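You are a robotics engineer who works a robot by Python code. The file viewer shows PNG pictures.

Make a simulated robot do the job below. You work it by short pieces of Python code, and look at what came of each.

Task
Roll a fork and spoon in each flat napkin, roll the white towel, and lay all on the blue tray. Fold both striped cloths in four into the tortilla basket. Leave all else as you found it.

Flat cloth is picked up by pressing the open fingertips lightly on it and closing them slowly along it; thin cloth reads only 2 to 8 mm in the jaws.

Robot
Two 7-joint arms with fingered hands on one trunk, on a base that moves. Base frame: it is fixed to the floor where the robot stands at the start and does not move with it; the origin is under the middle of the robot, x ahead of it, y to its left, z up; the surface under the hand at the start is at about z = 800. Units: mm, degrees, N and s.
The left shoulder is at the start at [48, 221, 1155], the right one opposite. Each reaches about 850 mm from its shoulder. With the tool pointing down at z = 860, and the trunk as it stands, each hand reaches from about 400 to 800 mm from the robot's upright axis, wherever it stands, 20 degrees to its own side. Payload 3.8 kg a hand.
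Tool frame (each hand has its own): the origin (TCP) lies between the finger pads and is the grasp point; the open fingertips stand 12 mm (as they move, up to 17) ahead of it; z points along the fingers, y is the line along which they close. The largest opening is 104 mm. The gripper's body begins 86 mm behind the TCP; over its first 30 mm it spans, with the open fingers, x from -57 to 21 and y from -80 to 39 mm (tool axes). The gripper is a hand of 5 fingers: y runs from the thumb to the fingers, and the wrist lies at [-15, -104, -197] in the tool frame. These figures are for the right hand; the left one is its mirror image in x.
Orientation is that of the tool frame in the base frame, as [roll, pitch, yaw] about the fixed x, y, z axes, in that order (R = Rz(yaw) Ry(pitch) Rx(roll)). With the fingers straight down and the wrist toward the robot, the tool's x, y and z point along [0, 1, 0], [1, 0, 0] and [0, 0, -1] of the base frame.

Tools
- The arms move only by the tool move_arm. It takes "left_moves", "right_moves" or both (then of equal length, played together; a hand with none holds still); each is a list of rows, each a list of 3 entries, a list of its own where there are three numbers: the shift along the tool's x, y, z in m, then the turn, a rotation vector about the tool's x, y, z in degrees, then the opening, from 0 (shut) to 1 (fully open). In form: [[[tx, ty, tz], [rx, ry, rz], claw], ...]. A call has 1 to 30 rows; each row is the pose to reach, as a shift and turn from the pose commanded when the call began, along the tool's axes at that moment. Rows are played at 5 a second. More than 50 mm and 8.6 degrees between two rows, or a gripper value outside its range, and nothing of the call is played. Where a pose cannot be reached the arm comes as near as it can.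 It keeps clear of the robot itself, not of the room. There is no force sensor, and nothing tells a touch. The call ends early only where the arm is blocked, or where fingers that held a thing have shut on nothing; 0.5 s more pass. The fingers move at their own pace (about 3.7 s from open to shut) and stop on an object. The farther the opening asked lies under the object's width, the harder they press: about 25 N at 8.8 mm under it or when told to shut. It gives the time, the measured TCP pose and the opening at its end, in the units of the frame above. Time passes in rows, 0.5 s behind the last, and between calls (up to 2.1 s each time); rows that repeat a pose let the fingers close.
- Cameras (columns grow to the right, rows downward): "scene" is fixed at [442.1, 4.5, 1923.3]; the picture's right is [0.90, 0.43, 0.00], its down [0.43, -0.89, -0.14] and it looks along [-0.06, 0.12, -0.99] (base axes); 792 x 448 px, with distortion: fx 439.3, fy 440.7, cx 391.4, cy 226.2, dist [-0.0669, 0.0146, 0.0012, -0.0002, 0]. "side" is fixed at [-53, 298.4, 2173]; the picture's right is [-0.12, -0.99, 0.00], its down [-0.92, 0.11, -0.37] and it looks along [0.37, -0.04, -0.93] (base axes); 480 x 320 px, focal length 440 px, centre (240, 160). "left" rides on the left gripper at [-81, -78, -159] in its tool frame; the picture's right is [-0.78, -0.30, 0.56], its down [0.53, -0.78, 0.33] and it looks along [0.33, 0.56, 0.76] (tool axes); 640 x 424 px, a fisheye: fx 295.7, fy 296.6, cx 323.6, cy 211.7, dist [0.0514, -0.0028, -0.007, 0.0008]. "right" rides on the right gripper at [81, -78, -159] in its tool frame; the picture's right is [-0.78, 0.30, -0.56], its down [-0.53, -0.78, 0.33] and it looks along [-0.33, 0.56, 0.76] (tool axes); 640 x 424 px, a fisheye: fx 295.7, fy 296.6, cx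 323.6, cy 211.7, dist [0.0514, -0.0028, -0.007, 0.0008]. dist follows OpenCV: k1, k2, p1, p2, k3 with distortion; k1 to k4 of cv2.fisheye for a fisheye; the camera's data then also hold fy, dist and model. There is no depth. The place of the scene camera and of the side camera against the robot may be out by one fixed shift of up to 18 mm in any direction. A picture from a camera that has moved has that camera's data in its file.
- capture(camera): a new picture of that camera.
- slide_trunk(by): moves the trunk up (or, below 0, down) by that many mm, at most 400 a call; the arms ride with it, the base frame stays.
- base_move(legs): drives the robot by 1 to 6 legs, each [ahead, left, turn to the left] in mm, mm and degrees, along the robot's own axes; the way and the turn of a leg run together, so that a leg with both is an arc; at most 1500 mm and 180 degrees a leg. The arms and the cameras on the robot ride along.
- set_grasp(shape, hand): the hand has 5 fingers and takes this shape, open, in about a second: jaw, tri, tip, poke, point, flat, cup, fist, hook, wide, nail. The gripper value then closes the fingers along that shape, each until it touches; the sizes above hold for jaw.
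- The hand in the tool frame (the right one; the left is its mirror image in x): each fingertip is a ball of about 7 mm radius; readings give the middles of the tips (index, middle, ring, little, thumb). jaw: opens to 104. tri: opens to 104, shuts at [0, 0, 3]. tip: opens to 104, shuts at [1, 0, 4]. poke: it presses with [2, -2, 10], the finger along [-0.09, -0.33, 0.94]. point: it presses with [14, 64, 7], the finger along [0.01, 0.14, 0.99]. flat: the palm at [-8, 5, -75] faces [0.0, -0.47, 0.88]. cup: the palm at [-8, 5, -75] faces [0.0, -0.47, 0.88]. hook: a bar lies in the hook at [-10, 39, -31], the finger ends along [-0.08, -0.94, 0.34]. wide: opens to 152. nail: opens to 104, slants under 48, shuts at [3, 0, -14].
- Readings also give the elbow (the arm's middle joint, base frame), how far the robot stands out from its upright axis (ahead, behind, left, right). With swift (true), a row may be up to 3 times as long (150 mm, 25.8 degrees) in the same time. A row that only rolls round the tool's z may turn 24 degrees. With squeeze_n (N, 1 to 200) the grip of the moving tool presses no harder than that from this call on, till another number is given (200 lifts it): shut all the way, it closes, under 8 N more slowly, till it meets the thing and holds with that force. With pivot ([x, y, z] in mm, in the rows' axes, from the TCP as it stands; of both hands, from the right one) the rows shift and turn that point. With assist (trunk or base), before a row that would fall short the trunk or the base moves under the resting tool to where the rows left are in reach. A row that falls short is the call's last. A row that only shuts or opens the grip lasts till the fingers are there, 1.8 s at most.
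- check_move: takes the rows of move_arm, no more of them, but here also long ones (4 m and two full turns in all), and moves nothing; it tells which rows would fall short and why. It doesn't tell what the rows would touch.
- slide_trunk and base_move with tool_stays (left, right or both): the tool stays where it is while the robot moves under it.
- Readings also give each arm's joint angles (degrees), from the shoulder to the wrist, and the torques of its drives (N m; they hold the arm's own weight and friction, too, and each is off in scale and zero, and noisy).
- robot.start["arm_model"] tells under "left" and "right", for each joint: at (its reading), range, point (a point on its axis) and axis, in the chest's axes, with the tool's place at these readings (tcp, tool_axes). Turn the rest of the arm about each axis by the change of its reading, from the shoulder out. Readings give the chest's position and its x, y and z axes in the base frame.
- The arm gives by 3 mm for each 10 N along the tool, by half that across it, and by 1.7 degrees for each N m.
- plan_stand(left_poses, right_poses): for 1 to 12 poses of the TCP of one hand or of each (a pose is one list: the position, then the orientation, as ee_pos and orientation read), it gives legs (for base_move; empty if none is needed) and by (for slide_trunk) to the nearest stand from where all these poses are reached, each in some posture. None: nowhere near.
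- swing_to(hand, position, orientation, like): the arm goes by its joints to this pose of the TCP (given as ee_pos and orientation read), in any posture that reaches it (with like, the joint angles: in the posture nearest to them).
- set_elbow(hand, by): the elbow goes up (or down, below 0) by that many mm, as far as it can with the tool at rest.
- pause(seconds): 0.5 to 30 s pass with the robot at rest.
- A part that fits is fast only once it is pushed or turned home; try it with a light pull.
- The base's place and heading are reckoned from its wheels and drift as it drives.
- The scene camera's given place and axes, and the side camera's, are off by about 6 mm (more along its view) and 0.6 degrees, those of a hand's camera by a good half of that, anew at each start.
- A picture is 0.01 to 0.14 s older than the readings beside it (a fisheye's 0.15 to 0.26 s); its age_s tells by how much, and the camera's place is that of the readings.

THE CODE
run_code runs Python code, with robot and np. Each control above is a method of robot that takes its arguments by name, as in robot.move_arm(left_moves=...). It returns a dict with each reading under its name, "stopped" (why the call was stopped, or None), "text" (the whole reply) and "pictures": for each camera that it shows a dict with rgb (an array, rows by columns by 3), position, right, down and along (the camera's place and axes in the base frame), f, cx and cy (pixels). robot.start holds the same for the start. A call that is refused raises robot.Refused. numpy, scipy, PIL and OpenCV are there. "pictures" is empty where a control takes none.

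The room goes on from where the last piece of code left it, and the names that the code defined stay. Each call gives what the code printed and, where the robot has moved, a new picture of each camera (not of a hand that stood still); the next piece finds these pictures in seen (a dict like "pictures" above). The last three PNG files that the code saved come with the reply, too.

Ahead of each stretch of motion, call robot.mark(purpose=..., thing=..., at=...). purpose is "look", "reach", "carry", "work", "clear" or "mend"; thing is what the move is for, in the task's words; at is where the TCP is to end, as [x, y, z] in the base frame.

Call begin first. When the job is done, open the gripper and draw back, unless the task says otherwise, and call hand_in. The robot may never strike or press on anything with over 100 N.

Request:
begin()

```text
The code runs in /workdir/runs/start0.
t: 0.0
left_ee_pos: [305.2, 463.9, 943.3]
left_orientation: [-179.5, -0.1, 90.2]
left_finger_gap: 103.7
left_shape: jaw
left_fingertips: [[-6.9, 57.5, 3.4], [11.2, 58.2, 4.2], [27.8, 60.3, 0.3], [42.8, 57.3, -18.9], [-0.3, -58.8, 2.0]]
left_joint angles: [-20.8, 32.7, 60.3, 133.6, 64.2, -93.8, -8.9]
left_joint torques: [1.97, 8.54, 4.22, 2.97, 0.12, 0.65, 0.02]
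left_elbow: [-48.9, 399.9, 944.0]
right_ee_pos: [492.8, 66.2, 1034.8]
right_orientation: [-179.7, -0.1, 89.6]
right_finger_gap: 103.7
right_shape: jaw
right_fingertips: [[5.5, 58.0, 2.3], [-10.8, 59.3, 4.2], [-28.4, 59.2, 0.1], [-43.3, 56.5, -18.6], [-0.5, -58.9, 2.0]]
right_joint angles: [104.5, 15.5, -84.2, 100.3, -118.6, 92.5, -96.9]
right_joint torques: [11.09, 0.89, 10.29, -2.01, -0.81, -0.36, 0.0]
right_elbow: [335.0, -271.0, 1193.1]
trunk travel left (down, up): [-233.0, 224.0]
robot x, y, heading: [-6.9, 4.0, -0.2]
stands out: [570.0, 320.0, 520.0, 320.0]
chest position: [8.4, 0.1, 1160.2]
chest axes: [[0.9913, 0.0, -0.132], [0.0, 1.0, -0.0001], [0.132, 0.0001, 0.9913]]
at 0 s; pictures: scene, right, left, side
```

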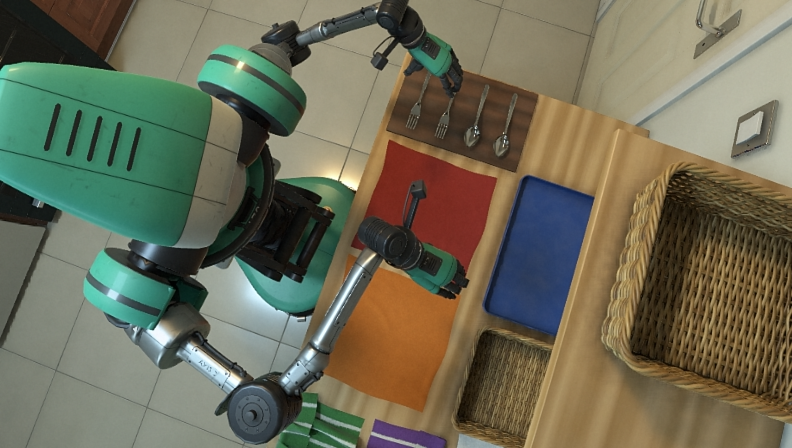

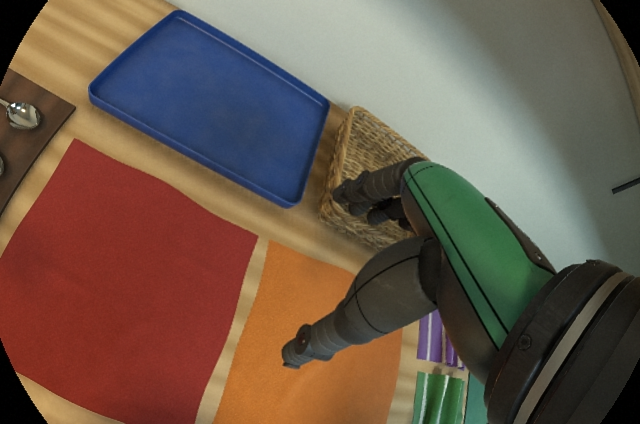

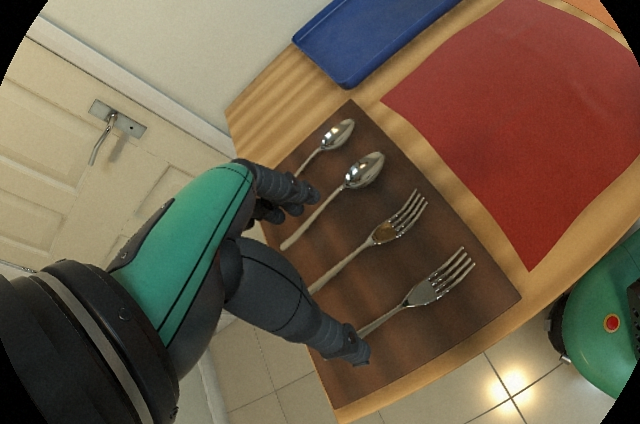

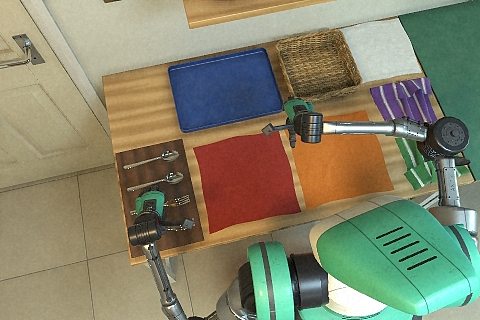

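```python
import numpy as np, cv2, os
from PIL import Image
print(os.getcwd())
S=robot.start
print(S.keys())
for k,p in S['pictures'].items():
    print(k,{a:(b if a!='rgb' else b.shape) for a,b in p.items()})
print(S['arm_model'])
def save(img,name,scale=1):
    im=Image.fromarray(img)
    if scale!=1: im=im.resize((int(im.width*scale),int(im.height*scale)),Image.LANCZOS)
    im.save(name)
save(S['pictures']['side']['rgb'],'side.png',3)
save(S['pictures']['scene']['rgb'],'scene.png',2)
```

```text
/workdir/runs/start0
dict_keys(['stopped', 'text', 't', 'left_ee_pos', 'left_orientation', 'left_finger_gap', 'left_shape', 'left_fingertips', 'left_joint angles', 'left_joint torques', 'left_elbow', 'right_ee_pos', 'right_orientation', 'right_finger_gap', 'right_shape', 'right_fingertips', 'right_joint angles', 'right_joint torques', 'right_elbow', 'trunk travel left (down, up)', 'robot x, y, heading', 'stands out', 'chest position', 'chest axes', 'pictures', 'arm_model'])
scene {'position': array([ 442.1,    4.5, 1923.3]), 'right': array([0.9014, 0.433 , 0.    ]), 'down': array([ 0.4289, -0.893 , -0.1362]), 'along': array([-0.059 ,  0.1228, -0.9907]), 'f': 439.3, 'cx': 391.4, 'cy': 226.2, 'fy': 440.7, 'dist': array([-0.0669,  0.0146,  0.0012, -0.0002,  0.    ]), 'model': 'radial', 'age_s': 0.043, 'rgb': (448, 792, 3)}
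right {'position': array([ 415.9,  148.7, 1193.9]), 'right': array([ 0.2933, -0.7788,  0.5544]), 'down': array([-0.7823, -0.5288, -0.3291]), 'along': array([ 0.5495, -0.3373, -0.7645]), 'f': 295.7, 'cx': 323.6, 'cy': 211.7, 'fy': 296.6, 'dist': array([ 0.0514, -0.0028, -0.007 ,  0.0008]), 'model': 'fisheye', 'age_s': 0.212, 'rgb': (424, 640, 3)}
left {'position': array([ 229.3,  381.8, 1101.6]), 'right': array([-0.2977, -0.7773, -0.5542]), 'down': array([-0.7822,  0.5314, -0.3252]), 'along': array([ 0.5473,  0.3367, -0.7662]), 'f': 295.7, 'cx': 323.6, 'cy': 211.7, 'fy': 296.6, 'dist': array([ 0.0514, -0.0028, -0.007 ,  0.0008]), 'model': 'fisheye', 'age_s': 0.219, 'rgb': (424, 640, 3)}
side {'position': array([ -53. ,  298.4, 2173. ]), 'right': array([-0.1166, -0.9932,  0.    ]), 'down': array([-0.9233,  0.1084, -0.3684]), 'along': array([ 0.3659, -0.0429, -0.9296]), 'f': 439.6, 'cx': 240.0, 'cy': 160.0, 'age_s': 0.03, 'rgb': (320, 480, 3)}
{'left': {'at': [-20.8, 32.7, 60.33, 133.64, 64.25, -93.8, -8.87], 'range': [[-66.0, 170.0], [-23.0, 147.0], [-147.0, 147.0], [2.0, 144.0], [-164.0, 164.0], [-115.0, 115.0], [-172.0, 172.0]], 'point': [[39.8, 151.9, 0.3], [39.8, 221.0, 0.3], [13.6, 268.3, -68.7], [-28.8, 400.4, -221.7], [47.0, 443.3, -156.2], [194.6, 478.1, 7.4], [232.9, 478.3, -32.1]], 'axis': [[0.0, -1.0, -0.0001], [0.9349, 0.0001, -0.3549], [0.2987, -0.5403, 0.7867], [0.7174, -0.4165, -0.5584], [-0.6616, -0.1563, -0.7334], [0.1151, -0.9876, 0.1066], [-0.6955, -0.0036, 0.7185]], 'slides': [False, False, False, False, False, False, False], 'tcp': [322.6, 463.8, -175.5], 'tool_axes': [[-0.0044, 1.0, 0.0007], [0.9924, 0.0043, 0.1231], [0.1231, 0.0012, -0.9924]]}, 'right': {'at': [104.51, 15.52, -84.23, 100.32, -118.65, 92.52, -96.88], 'range': [[-66.0, 170.0], [-23.0,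 147.0], [-147.0, 147.0], [2.0, 144.0], [-164.0, 164.0], [-115.0, 115.0], [-172.0, 172.0]], 'point': [[39.8, -152.2, 0.2], [39.8, -221.2, 0.2], [121.5, -244.7, 21.4], [319.0, -271.0, 75.6], [353.9, -169.7, 95.9], [367.6, 51.3, 122.3], [406.0, 51.2, 82.9]], 'axis': [[0.0, -1.0, -0.0001], [0.2507, 0.0001, -0.9681], [0.9328, -0.2675, 0.2416], [-0.2755, -0.097, 0.9564], [0.0616, 0.9911, 0.1182], [-0.7098, 0.1268, -0.6929], [0.6983, -0.0024, -0.7158]], 'slides': [False, False, False, False, False, False, False], 'tcp': [496.3, 66.0, -60.1], 'tool_axes': [[0.0067, 1.0, 0.0031], [0.9919, -0.007, 0.1269], [0.1269, 0.0023, -0.9919]]}}
at 0 s; pictures: side.png, scene.png
```

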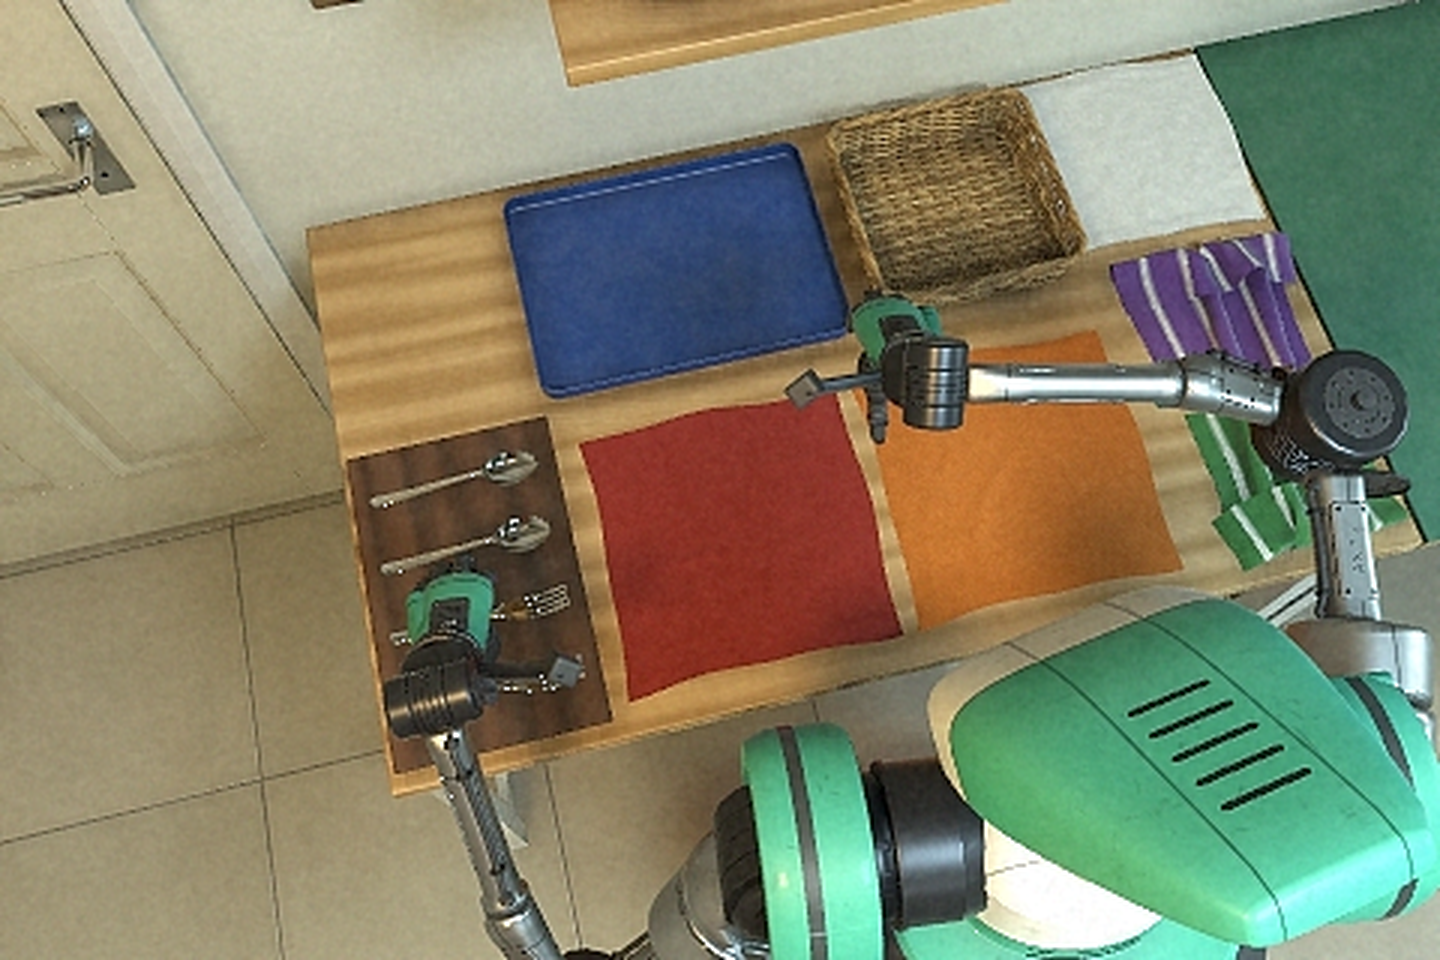

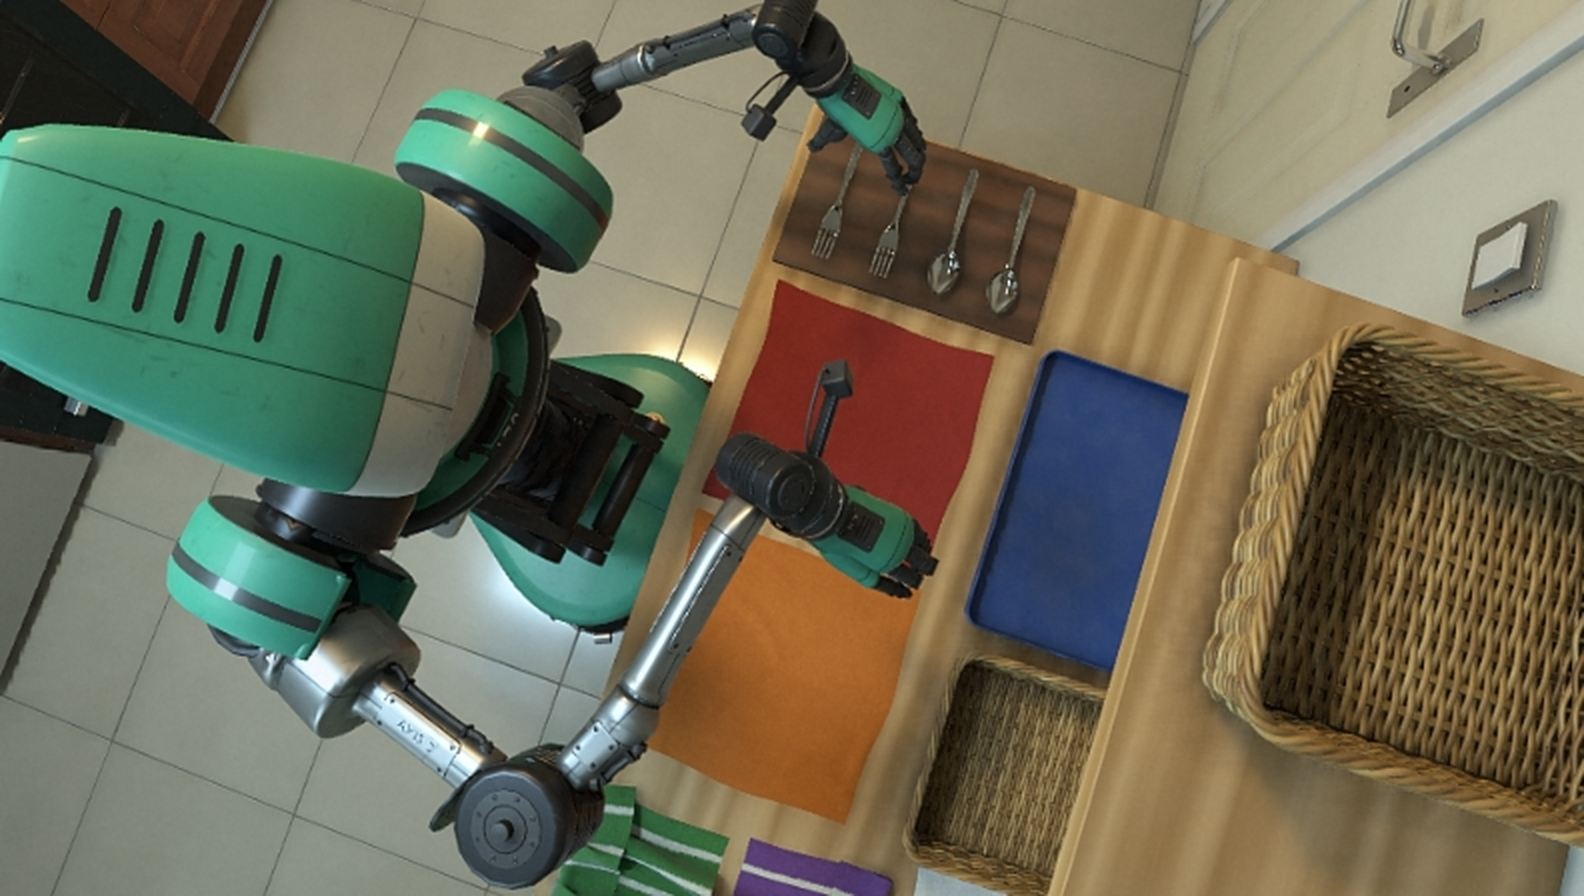

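```python
from scipy.spatial.transform import Rotation as Rot
from PIL import ImageDraw
def project(p,P):
    P=np.asarray(P,float); d=P-p['position']
    x=d@p['right']; y=d@p['down']; z=d@p['along']
    fx=p['f']; fy=p.get('fy',fx); m=p.get('model')
    if m=='fisheye':
        r=np.hypot(x,y); th=np.arctan2(r,z); k=p['dist']
        td=th*(1+k[0]*th**2+k[1]*th**4+k[2]*th**6+k[3]*th**8)
        s=td/np.maximum(r,1e-9); u=x*s; v=y*s
        bad=th>1.45
    else:
        a=x/z; b=y/z; bad=z<=0
        if m=='radial':
            k1,k2,p1,p2,k3=p['dist']; r2=a*a+b*b; c=1+k1*r2+k2*r2**2+k3*r2**3
            u=a*c+2*p1*a*b+p2*(r2+2*a*a); v=b*c+p1*(r2+2*b*b)+2*p2*a*b
        else: u,v=a,b
    U=np.where(bad,-1e4,p['cx']+fx*u); V=np.where(bad,-1e4,p['cy']+fy*v)
    return np.stack([U,V],-1)
def ray(p,uv):
    fx=p['f']; fy=p.get('fy',fx); m=p.get('model')
    u=(uv[0]-p['cx'])/fx; v=(uv[1]-p['cy'])/fy
    if m=='fisheye':
        td=np.hypot(u,v); th=td; k=p['dist']
        for _ in range(30): th=td/(1+k[0]*th**2+k[1]*th**4+k[2]*th**6+k[3]*th**8)
        d=np.array([u/max(td,1e-9)*np.sin(th),v/max(td,1e-9)*np.sin(th),np.cos(th)])
    elif m=='radial':
        K=np.array([[fx,0,p['cx']],[0,fy,p['cy']],[0,0,1]])
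        a,b=cv2.undistortPoints(np.array([[uv]],float),K,np.array(p['dist']))[0,0]
        d=np.array([a,b,1])
    else: d=np.array([u,v,1])
    w=d[0]*p['right']+d[1]*p['down']+d[2]*p['along']
    return w/np.linalg.norm(w)
def hit(p,uv,z=800):
    w=ray(p,uv); t=(z-p['position'][2])/w[2]; return p['position']+t*w
def tri(*obs):
    A=np.zeros((3,3)); b=np.zeros(3)
    for p,uv in obs:
        w=ray(p,uv); M=np.eye(3)-np.outer(w,w); A+=M; b+=M@p['position']
    X=np.linalg.solve(A,b)
    res=[np.linalg.norm(np.cross(X-p['position'],ray(p,uv))) for p,uv in obs]
    return X.round(1),np.round(res,1)
def top(p,xr=(150,950),yr=(-950,650),z=800,s=1.0,name=None,grid=50,marks=()):
    # picture: up = +x, left = +y
    H=int((xr[1]-xr[0])*s); W=int((yr[1]-yr[0])*s)
    X=xr[1]-(np.arange(H)+.5)/s; Y=yr[1]-(np.arange(W)+.5)/s
    XX,YY=np.meshgrid(X,Y,indexing='ij')
    uv=project(p,np.stack([XX,YY,np.full_like(XX,z)],-1)).astype(np.float32)
    img=cv2.remap(p['rgb'],uv[...,0],uv[...,1],cv2.INTER_CUBIC)
    if name is None: return img
    im=Image.fromarray(img).convert('RGBA'); ov=Image.new('RGBA',im.size,(0,0,0,0)); d=ImageDraw.Draw(ov)
    if grid:
        for x in range(int(np.ceil(xr[0]/grid))*grid,int(xr[1])+1,grid):
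            r=(xr[1]-x)*s; d.line([(0,r),(W,r)],fill=(0,255,255,60)); d.text((2,r-11),str(x),fill=(255,255,0,255))
        for y in range(int(np.ceil(yr[0]/grid))*grid,int(yr[1])+1,grid):
            c=(yr[1]-y)*s; d.line([(c,0),(c,H)],fill=(0,255,255,60)); d.text((c+2,2),str(y),fill=(255,255,0,255))
    for m in marks:
        c=(yr[1]-m[1])*s; r=(xr[1]-m[0])*s; d.ellipse([c-3,r-3,c+3,r+3],outline=(255,0,255,255))
    Image.alpha_composite(im,ov).convert('RGB').save(name)
    return img
P0=S['pictures']
top(P0['side'],name='t_side.png')
top(P0['scene'],name='t_scene.png')
top(P0['right'],name='t_right.png')
```

```text
at 0 s; pictures: t_side.png, t_scene.png, t_right.png
```

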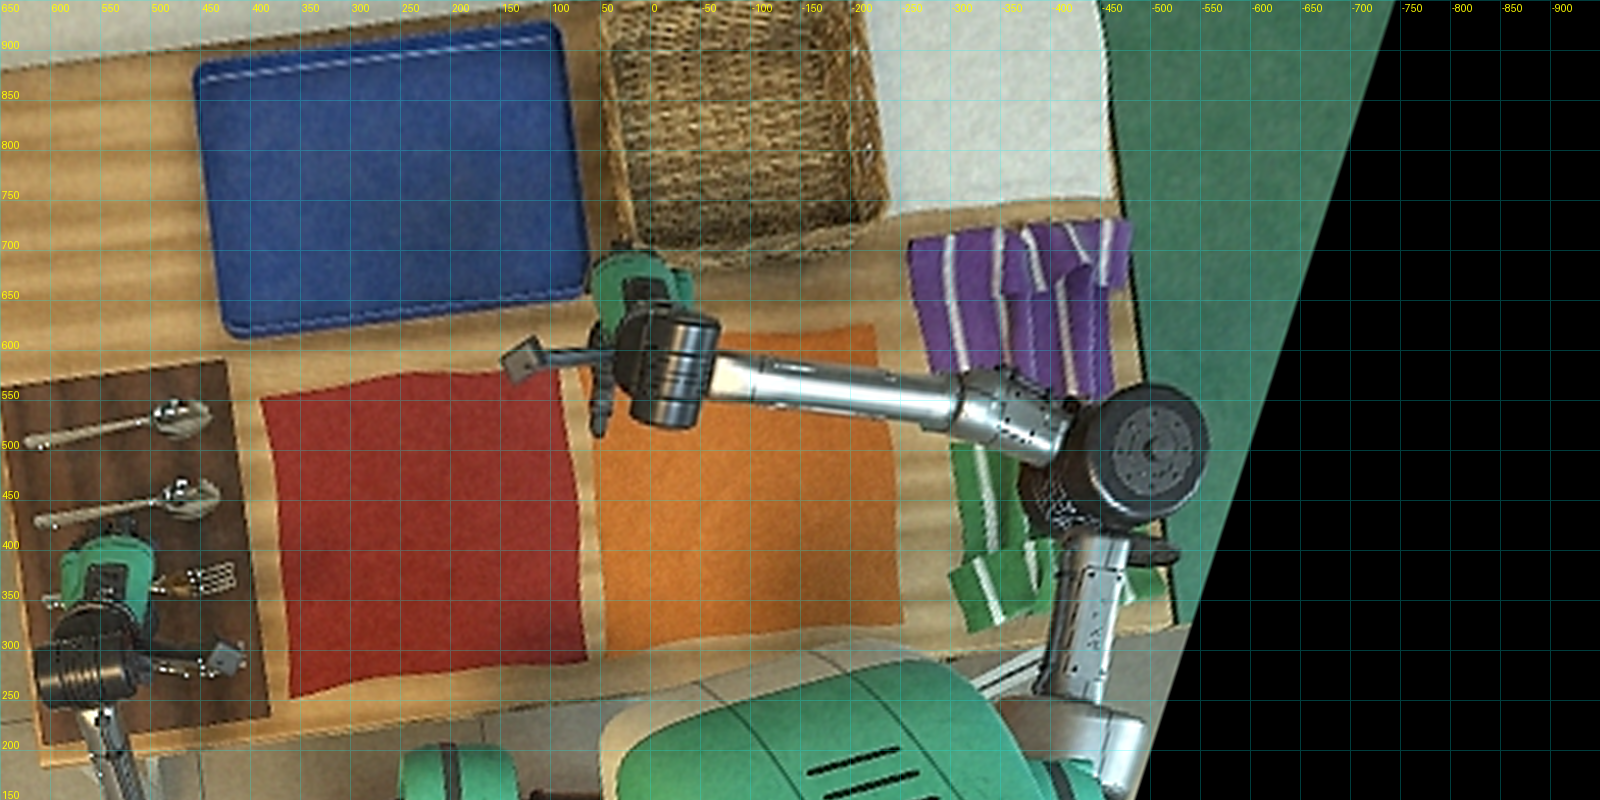

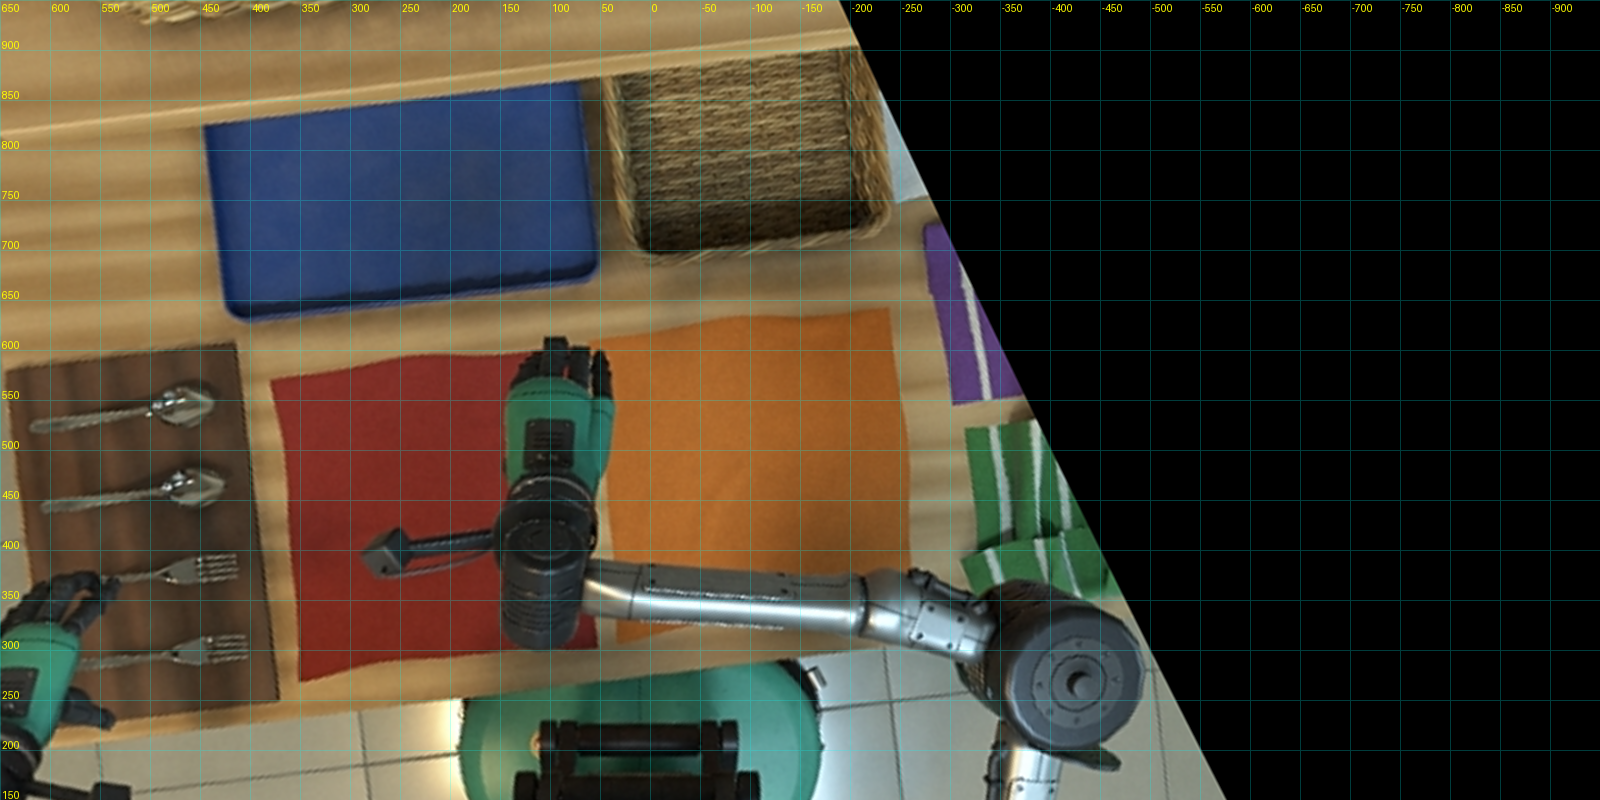

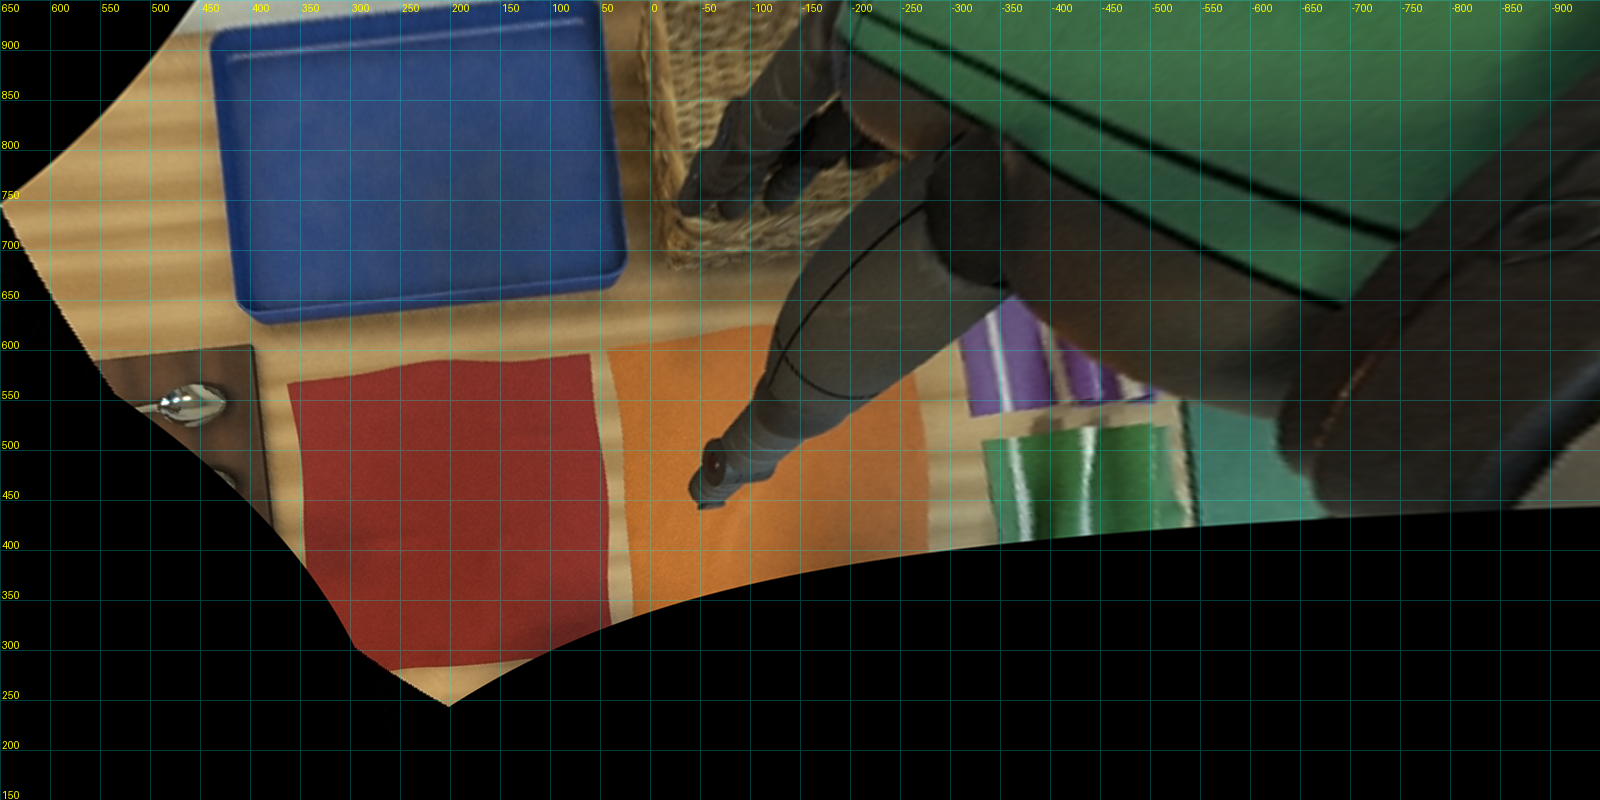

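```python
top(P0['side'],xr=(250,1100),yr=(-750,100),s=1.3,name='t_side.png')
top(P0['left'],xr=(150,700),yr=(200,700),s=2,name='t_left.png')
save(P0['right']['rgb'],'r.png',2.4)
```

```text
at 0 s; pictures: t_side.png, t_left.png, r.png
```

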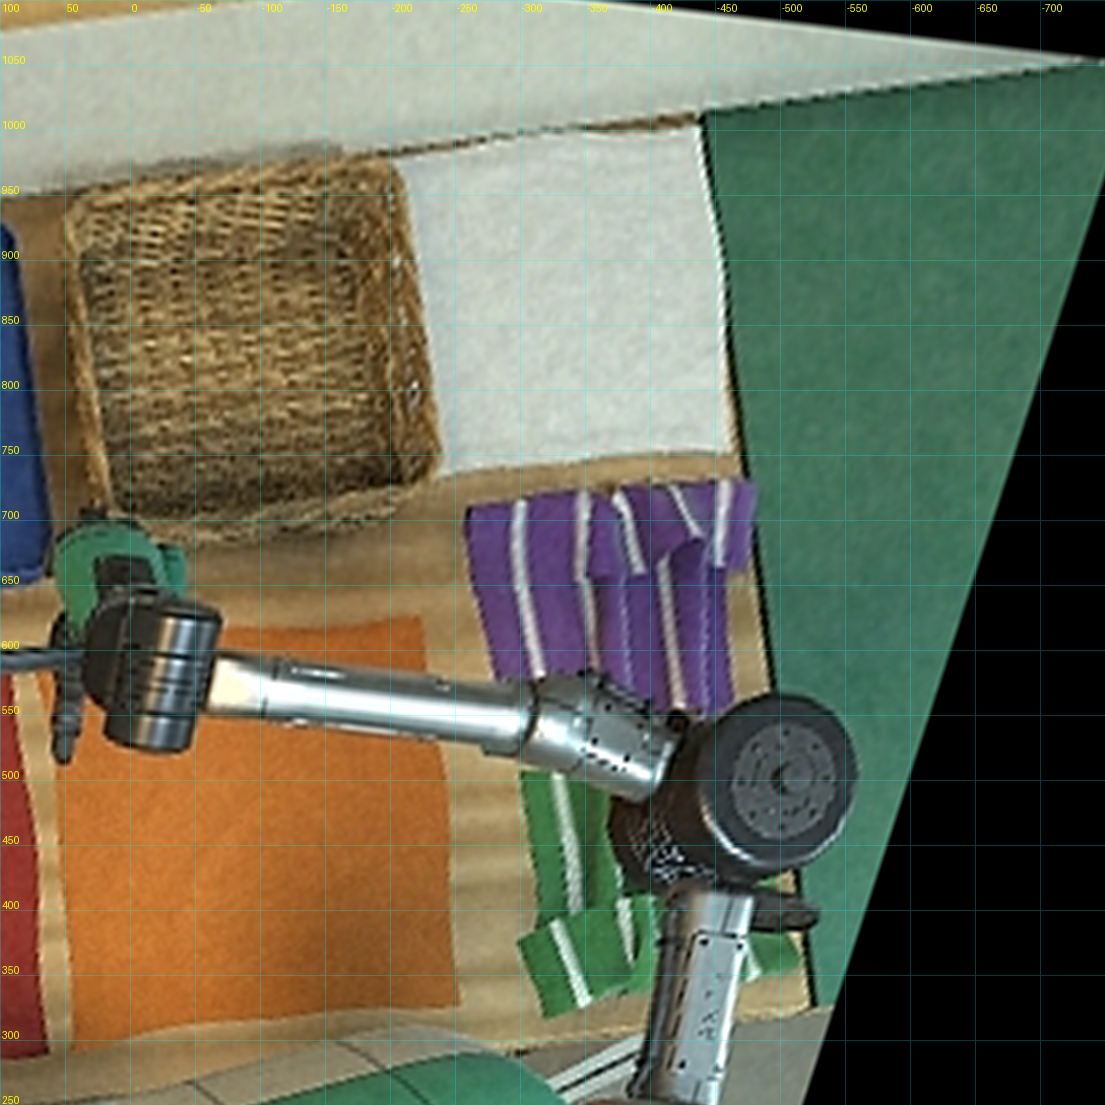

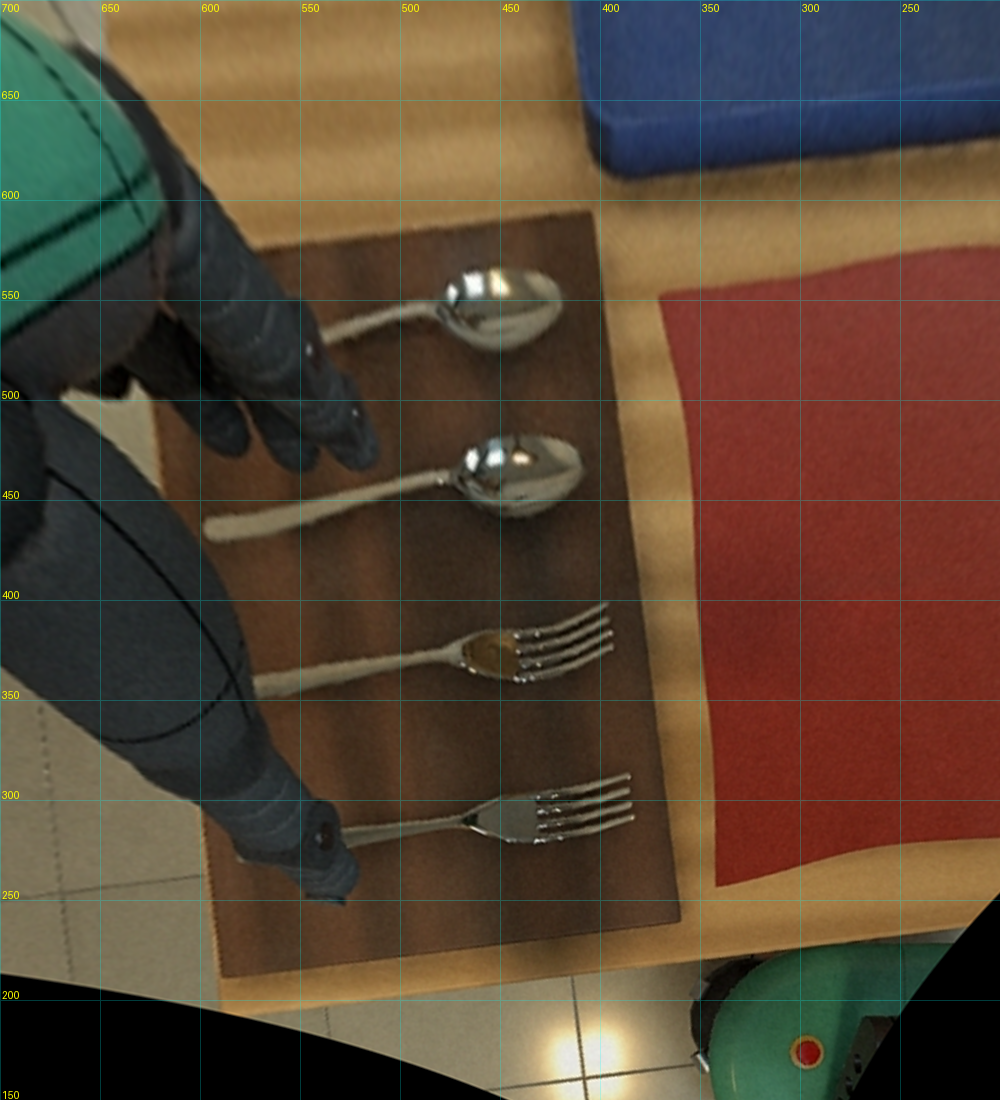

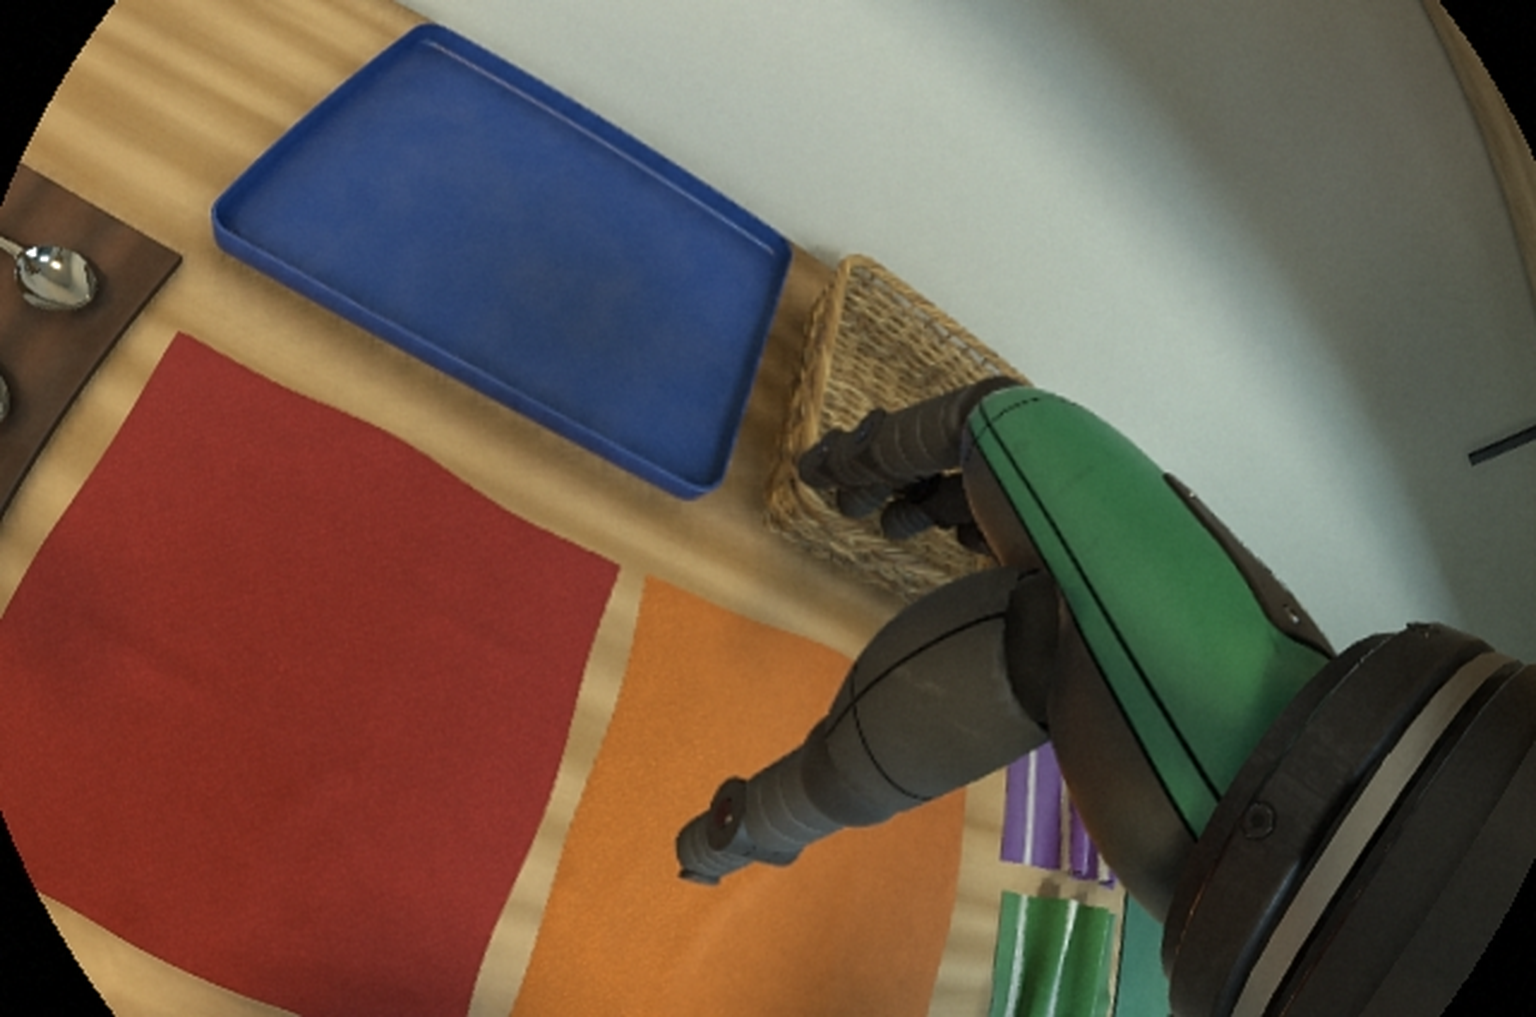

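```python
def crops(items,name,r=20,s=8,cols=5):
    n=len(items); W=2*r*s; rows=(n+cols-1)//cols
    out=Image.new('RGB',(W*min(n,cols),W*rows))
    for i,(p,uv,lab) in enumerate(items):
        M=np.array([[1/s,0,uv[0]-r+0.5/s],[0,1/s,uv[1]-r+0.5/s]])
        im=Image.fromarray(cv2.warpAffine(p['rgb'],M,(W,W),flags=cv2.INTER_CUBIC|cv2.WARP_INVERSE_MAP))
        d=ImageDraw.Draw(im); c=r*s
        for a,b in [((c-25,c),(c-6,c)),((c+6,c),(c+25,c)),((c,c-25),(c,c-6)),((c,c+6),(c,c+25))]: d.line([a,b],fill=(0,255,255))
        d.text((3,3),f"{lab} {np.round(uv,1)}",fill=(255,255,255))
        out.paste(im,((i%cols)*W,(i//cols)*W))
    out.save(name)
F={'redFL':{'right':(74.2,138),'left':(381,101),'scene':(496.5,177),'side':(193,147.5)},
   'redNL':{'left':(529,270.5),'scene':(388.5,139.5),'side':(209.5,233.5)},
   'redFR':{'right':(258,235.5)},
   'redNR':{'scene':(350.5,246),'side':(301,211.5)},
   'matFR':{'right':(75.5,107),'left':(351,98.5),'scene':(516.5,171.5),'side':(181.5,138.5)},
   'matNR':{'left':(521.5,298),'scene':(386,130),'side':(203.5,240)},
   'matNL':{'left':(335,408),'side':(131,257.5)},
   'matFL':{'scene':(538,94),'side':(115,153)},
   'orFR':{'scene':(422.5,411),'side':(365,110)},
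   'purNL':{'right':(417,358),'scene':(375,419)},
   'grFL':{'right':(417.5,371.5),'scene':(363.5,418.5)}}
crops([(P0[c],uv,k+' '+c) for k,o in F.items() for c,uv in o.items()],'c.png',r=14,s=9,cols=6)
```

```text
at 0 s; pictures: c.png
```

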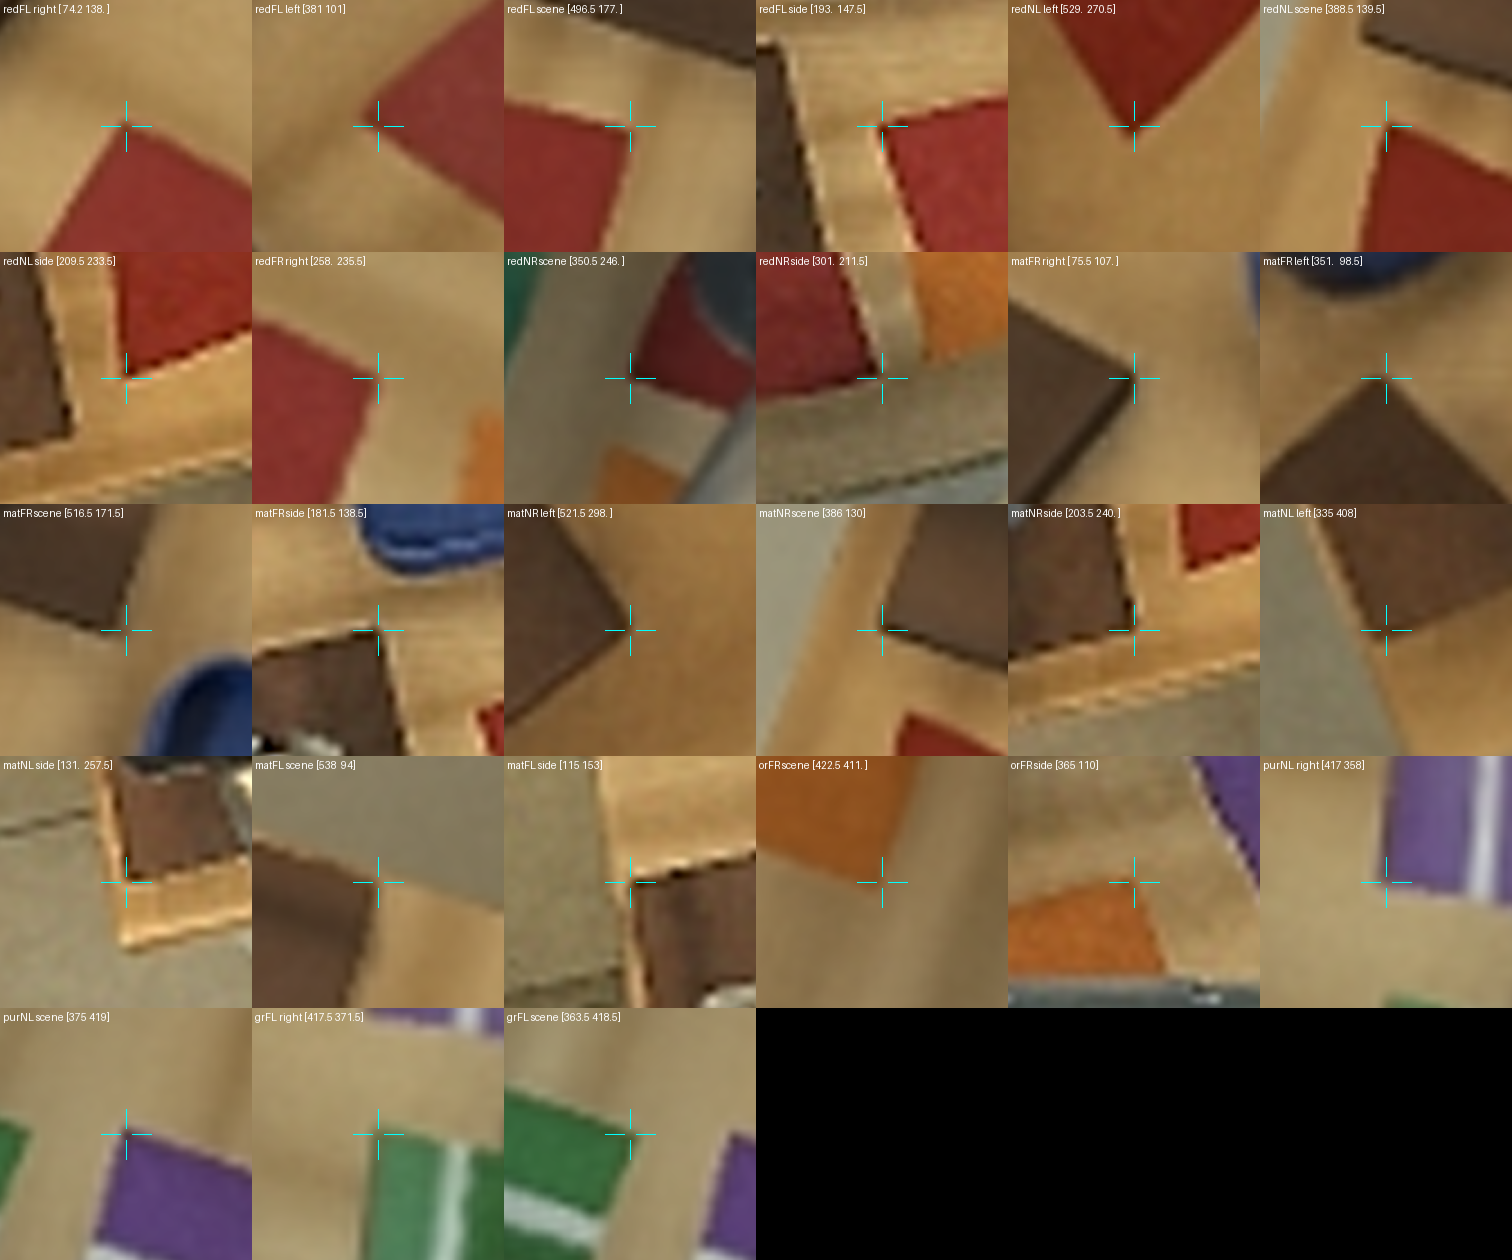

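```python
F['redFL']['left']=(378.8,100.2); F['redFL']['right']=(74.0,137.6);F['redNL']['left']=(529,271.5);F['redNL']['scene']=(388.5,138.8)
F['matFR']['scene']=(515.5,172); F['matNL']['left']=(334.3,409); F['orFR']['side']=(365,110.6); F['redFR']['right']=(258,234.8)
for k,o in F.items():
    if len(o)>1: print(k,tri(*[(P0[c],uv) for c,uv in o.items()]),{c:hit(P0[c],uv)[:2].round() .tolist() for c,uv in o.items()})
for k in ['redFL','matFR']: print(k,tri(*[(P0[c],F[k][c]) for c in ['left','right']]))
from scipy.optimize import least_squares
def adj(p,x):
    q=dict(p); R=Rot.from_rotvec(np.radians(x[3:6])).as_matrix()
    q['position']=p['position']+x[:3]
    for a in ['right','down','along']: q[a]=R@p[a]
    return q
cams=['left','right','scene','side']; keys=[k for k in F if len(F[k])>1]
def resid(x):
    r=[]; C={c:adj(P0[c],x[6*i:6*i+6]) for i,c in enumerate(cams)}
    for i,c in enumerate(cams):
        sp,sr=(3,0.35) if i<2 else (12,0.5)
        r+=list(x[6*i:6*i+3]/sp)+list(x[6*i+3:6*i+6]/sr)
    z=x[24]; zm=x[25]
    for j,k in enumerate(keys):
        P=np.array([x[26+2*j],x[27+2*j],z+(zm if k.startswith('mat') else 0 )])
        for c,uv in F[k].items(): r+=list((project(C[c],P)-uv)/(0.6 if k[:3] not in('pur','grF') else 2.5))
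    r.append((zm-2)/2)
    return np.array(r)
x0=np.r_[np.zeros(24),800,2,np.concatenate([hit(P0[list(F[k])[0]],list(F[k].values())[0])[:2] for k in keys])]
sol=least_squares(resid,x0); x=sol.x
print(x[:24].reshape(4,6).round(2),x[24:26],sol.cost)
cov=np.linalg.inv(sol.jac.T@sol.jac); print('sd z',np.sqrt(cov[24,24]))
for j,k in enumerate(keys): print(k,x[26+2*j:28+2*j].round(1))
CORR={'scene':x[12:18].copy(),'side':x[18:24].copy()}
```

```text
redFL (array([568.9, 380.3, 780.7]), array([ 8.1, 10.1,  7.2, 12.5])) {'right': [566.0, 363.0], 'left': [552.0, 371.0], 'scene': [568.0, 381.0], 'side': [551.0, 388.0]}
redNL (array([258.6, 351.4, 793.2]), array([10.9,  7.5, 10.2])) {'left': [257.0, 341.0], 'scene': [267.0, 351.0], 'side': [251.0, 360.0]}
redNR (array([297.8,  54.1, 759.7]), array([0.2, 0.2])) {'scene': [303.0, 52.0], 'side': [288.0, 61.0]}
matFR (array([608.9, 415.7, 782.2]), array([ 7.7, 11.7,  6.5, 15. ])) {'right': [605.0, 398.0], 'left': [592.0, 403.0], 'scene': [608.0, 416.0], 'side': [589.0, 425.0]}
matNR (array([241. , 371.4, 788.5]), array([12.5,  7.8, 10.9])) {'left': [239.0, 360.0], 'scene': [250.0, 371.0], 'side': [233.0, 380.0]}
matNL (array([210.5, 614.6, 763. ]), array([1.7, 1.7])) {'left': [211.0, 588.0], 'side': [205.0, 607.0]}
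matFL (array([581.4, 663.9, 762.3]), array([3., 3.])) {'scene': [579.0, 645.0], 'side': [562.0, 652.0]}
orFR (array([ 655.4, -250.3,  730.8]), array([0.7, 0.7])) {'scene': [643.0, -236.0], 'side': [622.0, -223.0]}
purNL (array([ 536.1, -300.7,  817.9]), array([7.9, 7.9])) {'right': [534.0, -324.0], 'scene': [545.0, -304.0]}
grFL (array([ 511.3, -311.6,  816.8]), array([7.1, 7.1])) {'right': [508.0, -333.0], 'scene': [519.0, -315.0]}
redFL (array([571.7, 371.2, 782.6]), array([1.1, 1.1]))
matFR (array([610.3, 405.3, 786.5]), array([1.5, 1.5]))
[[  1.63  -0.33   0.53  -0.09  -0.3   -0.07]
 [ -1.42   1.55  -1.01   0.15   0.18   0.28]
 [ -4.41 -10.29   1.57  -0.18   0.14  -0.15]
 [  1.07  -9.24   5.98  -0.41  -0.23  -0.22]] [794.59675997   2.2810955 ] 6.061740777069903
sd z 4.384768533743117
redFL [563.6 369. ]
redNL [260.3 339.7]
redNR [295.7  38.7]
matFR [602.3 402.9]
matNR [242.4 358.8]
matNL [214.5 589.5]
matFL [573.8 632.4]
orFR [ 636.  -252.1]
purNL [ 535.6 -321.8]
grFL [ 509.9 -332.5]
at 0 s; pictures: none, as the robot has not moved
```

```python
print('shelf corner',tri((adj(P0['scene'],CORR['scene']),(619,129)),(adj(P0['side'],CORR['side']),(189.5,25))))
AM=S['arm_model']
def fk_chest(h,q):
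    m=AM[h]; R=np.eye(3); t=np.zeros(3); pts=[]
    for i in range(7):
        a=np.array(m['axis'][i]); a/=np.linalg.norm(a); p=np.array(m['point'][i]); pts.append(R@p+t)
        Ri=Rot.from_rotvec(a*np.radians(q[i]-m['at'][i])).as_matrix()
        t=R@(p-Ri@p)+t; R=R@Ri
    return R@np.array(m['tcp'])+t, R@np.array(m['tool_axes']).T, pts
def chest_of(r): return np.array(r['chest position']),np.array(r['chest axes']).T
def fk(h,q,ch):
    p,R,pts=fk_chest(h,q); return ch[0]+ch[1]@p, ch[1]@R, [ch[0]+ch[1]@a for a in pts]
def ik(h,p,R,ch,q0,margin=4,w=0.02):
    lo=np.array(AM[h]['range'])[:,0]+margin; hi=np.array(AM[h]['range'])[:,1]-margin
    q0=np.clip(q0,lo+.01,hi-.01)
    def f(q):
        a,B,_=fk(h,q,ch); return np.r_[a-p,np.degrees(Rot.from_matrix(B@R.T).as_rotvec())*3,w*(q-q0)]
    s=least_squares(f,q0,bounds=(lo,hi),max_nfev=60); return s.x,np.linalg.norm(s.fun[:6])
def eul(o): return Rot.from_euler('xyz',o,degrees=True).as_matrix()
def toeul(R): return Rot.from_matrix(R).as_euler('xyz',degrees=True)
RD=np.array([[0,1,0],[1,0,0],[0,0,-1.]]).T
def ori(yaw=0,th=0,lean=0):
    # yaw: heading of thumb->fingers; th>0: fingers point ahead (wrist low, behind); lean>0: wrist leans to the left
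    return Rot.from_euler('z',yaw,degrees=True).as_matrix()@Rot.from_euler('y',-th,degrees=True).as_matrix()@Rot.from_euler('x',-lean,degrees=True).as_matrix()@RD
ch0=chest_of(S)
for h in ['left','right']:
    a,B,_=fk(h,S[h+'_joint angles'],ch0); print(h,a.round(1),toeul(B).round(1))
q0=np.array(S['left_joint angles'])
for dz in [0,-100,100]:
  ch=(ch0[0]+[0,0,dz],ch0[1])
  print('dz',dz)
  for xx in [330,400,480,560,640,720]:
    s=''
    for th in [45,25,0,-25,-40,-50]:
        best=None
        for qq in [q0,np.array([20,40,20,100,60,-60,0.]),np.array([60,60,60,90,90,-90,60.])]:
            q,e=ik('left',np.array([xx,110,815.]),ori(0,th),ch,qq)
            if best is None or e<best[1]-0.5: best=(q,e)
        s+=f' th{th}:{best[1]:5.1f}'
    print(xx,s)
```

```text
shelf corner (array([ 627.2,  320.2, 1351.4]), array([1.8, 1.8]))
left [305.  464.1 943.3] [-1.794e+02 -1.000e-01  9.030e+01]
right [ 492.3   66.4 1035.2] [-179.7   -0.2   89.6]
dz 0
330  th45:  0.0 th25: 16.3 th0: 18.4 th-25:  0.1 th-40:  0.1 th-50:  0.1
400  th45:  0.0 th25:  0.0 th0:  0.0 th-25:  0.0 th-40:  0.0 th-50:  0.0
480  th45:  0.1 th25:  0.0 th0:  0.0 th-25:  0.1 th-40:  0.0 th-50:  0.0
560  th45:  0.1 th25:  0.0 th0:  0.0 th-25:  0.0 th-40:  0.0 th-50:  0.1
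640  th45:  0.1 th25:  0.0 th0:  0.0 th-25:  0.1 th-40: 21.1 th-50: 44.5
720  th45:  0.1 th25:  0.0 th0:  0.1 th-25: 34.7 th-40: 69.1 th-50: 92.3
dz -100
330  th45: 38.8 th25: 68.6 th0: 42.1 th-25:  0.1 th-40:  0.1 th-50:  0.1
400  th45: 20.3 th25: 37.9 th0:  0.5 th-25:  0.1 th-40:  0.1 th-50:  0.1
480  th45:  0.1 th25:  0.0 th0:  0.0 th-25:  0.1 th-40:  0.1 th-50:  0.1
560  th45:  0.0 th25:  0.0 th0:  0.0 th-25:  0.0 th-40:  0.0 th-50:  0.0
640  th45:  0.0 th25:  0.0 th0:  0.0 th-25:  0.1 th-40: 14.4 th-50: 37.8
720  th45:  0.1 th25:  0.0 th0:  0.1 th-25: 27.7 th-40: 62.7 th-50: 86.2
dz 100
330  th45:  0.0 th25:  0.1 th0:  0.0 th-25:  0.0 th-40:  0.0 th-50:  0.0
400  th45:  0.0 th25:  0.1 th0:  0.0 th-25:  0.0 th-40:  0.0 th-50:  0.0
480  th45:  0.0 th25:  0.1 th0:  0.0 th-25:  0.0 th-40:  0.1 th-50:  0.0
560  th45:  0.0 th25:  0.0 th0:  0.1 th-25:  0.1 th-40:  0.1 th-50: 14.9
640  th45:  0.0 th25:  0.1 th0:  0.1 th-25:  3.0 th-40: 37.3 th-50: 60.5
720  th45:  0.1 th25:  0.1 th0:  1.6 th-25: 52.4 th-40: 85.3 th-50:107.9
at 0 s; pictures: none, as the robot has not moved
```

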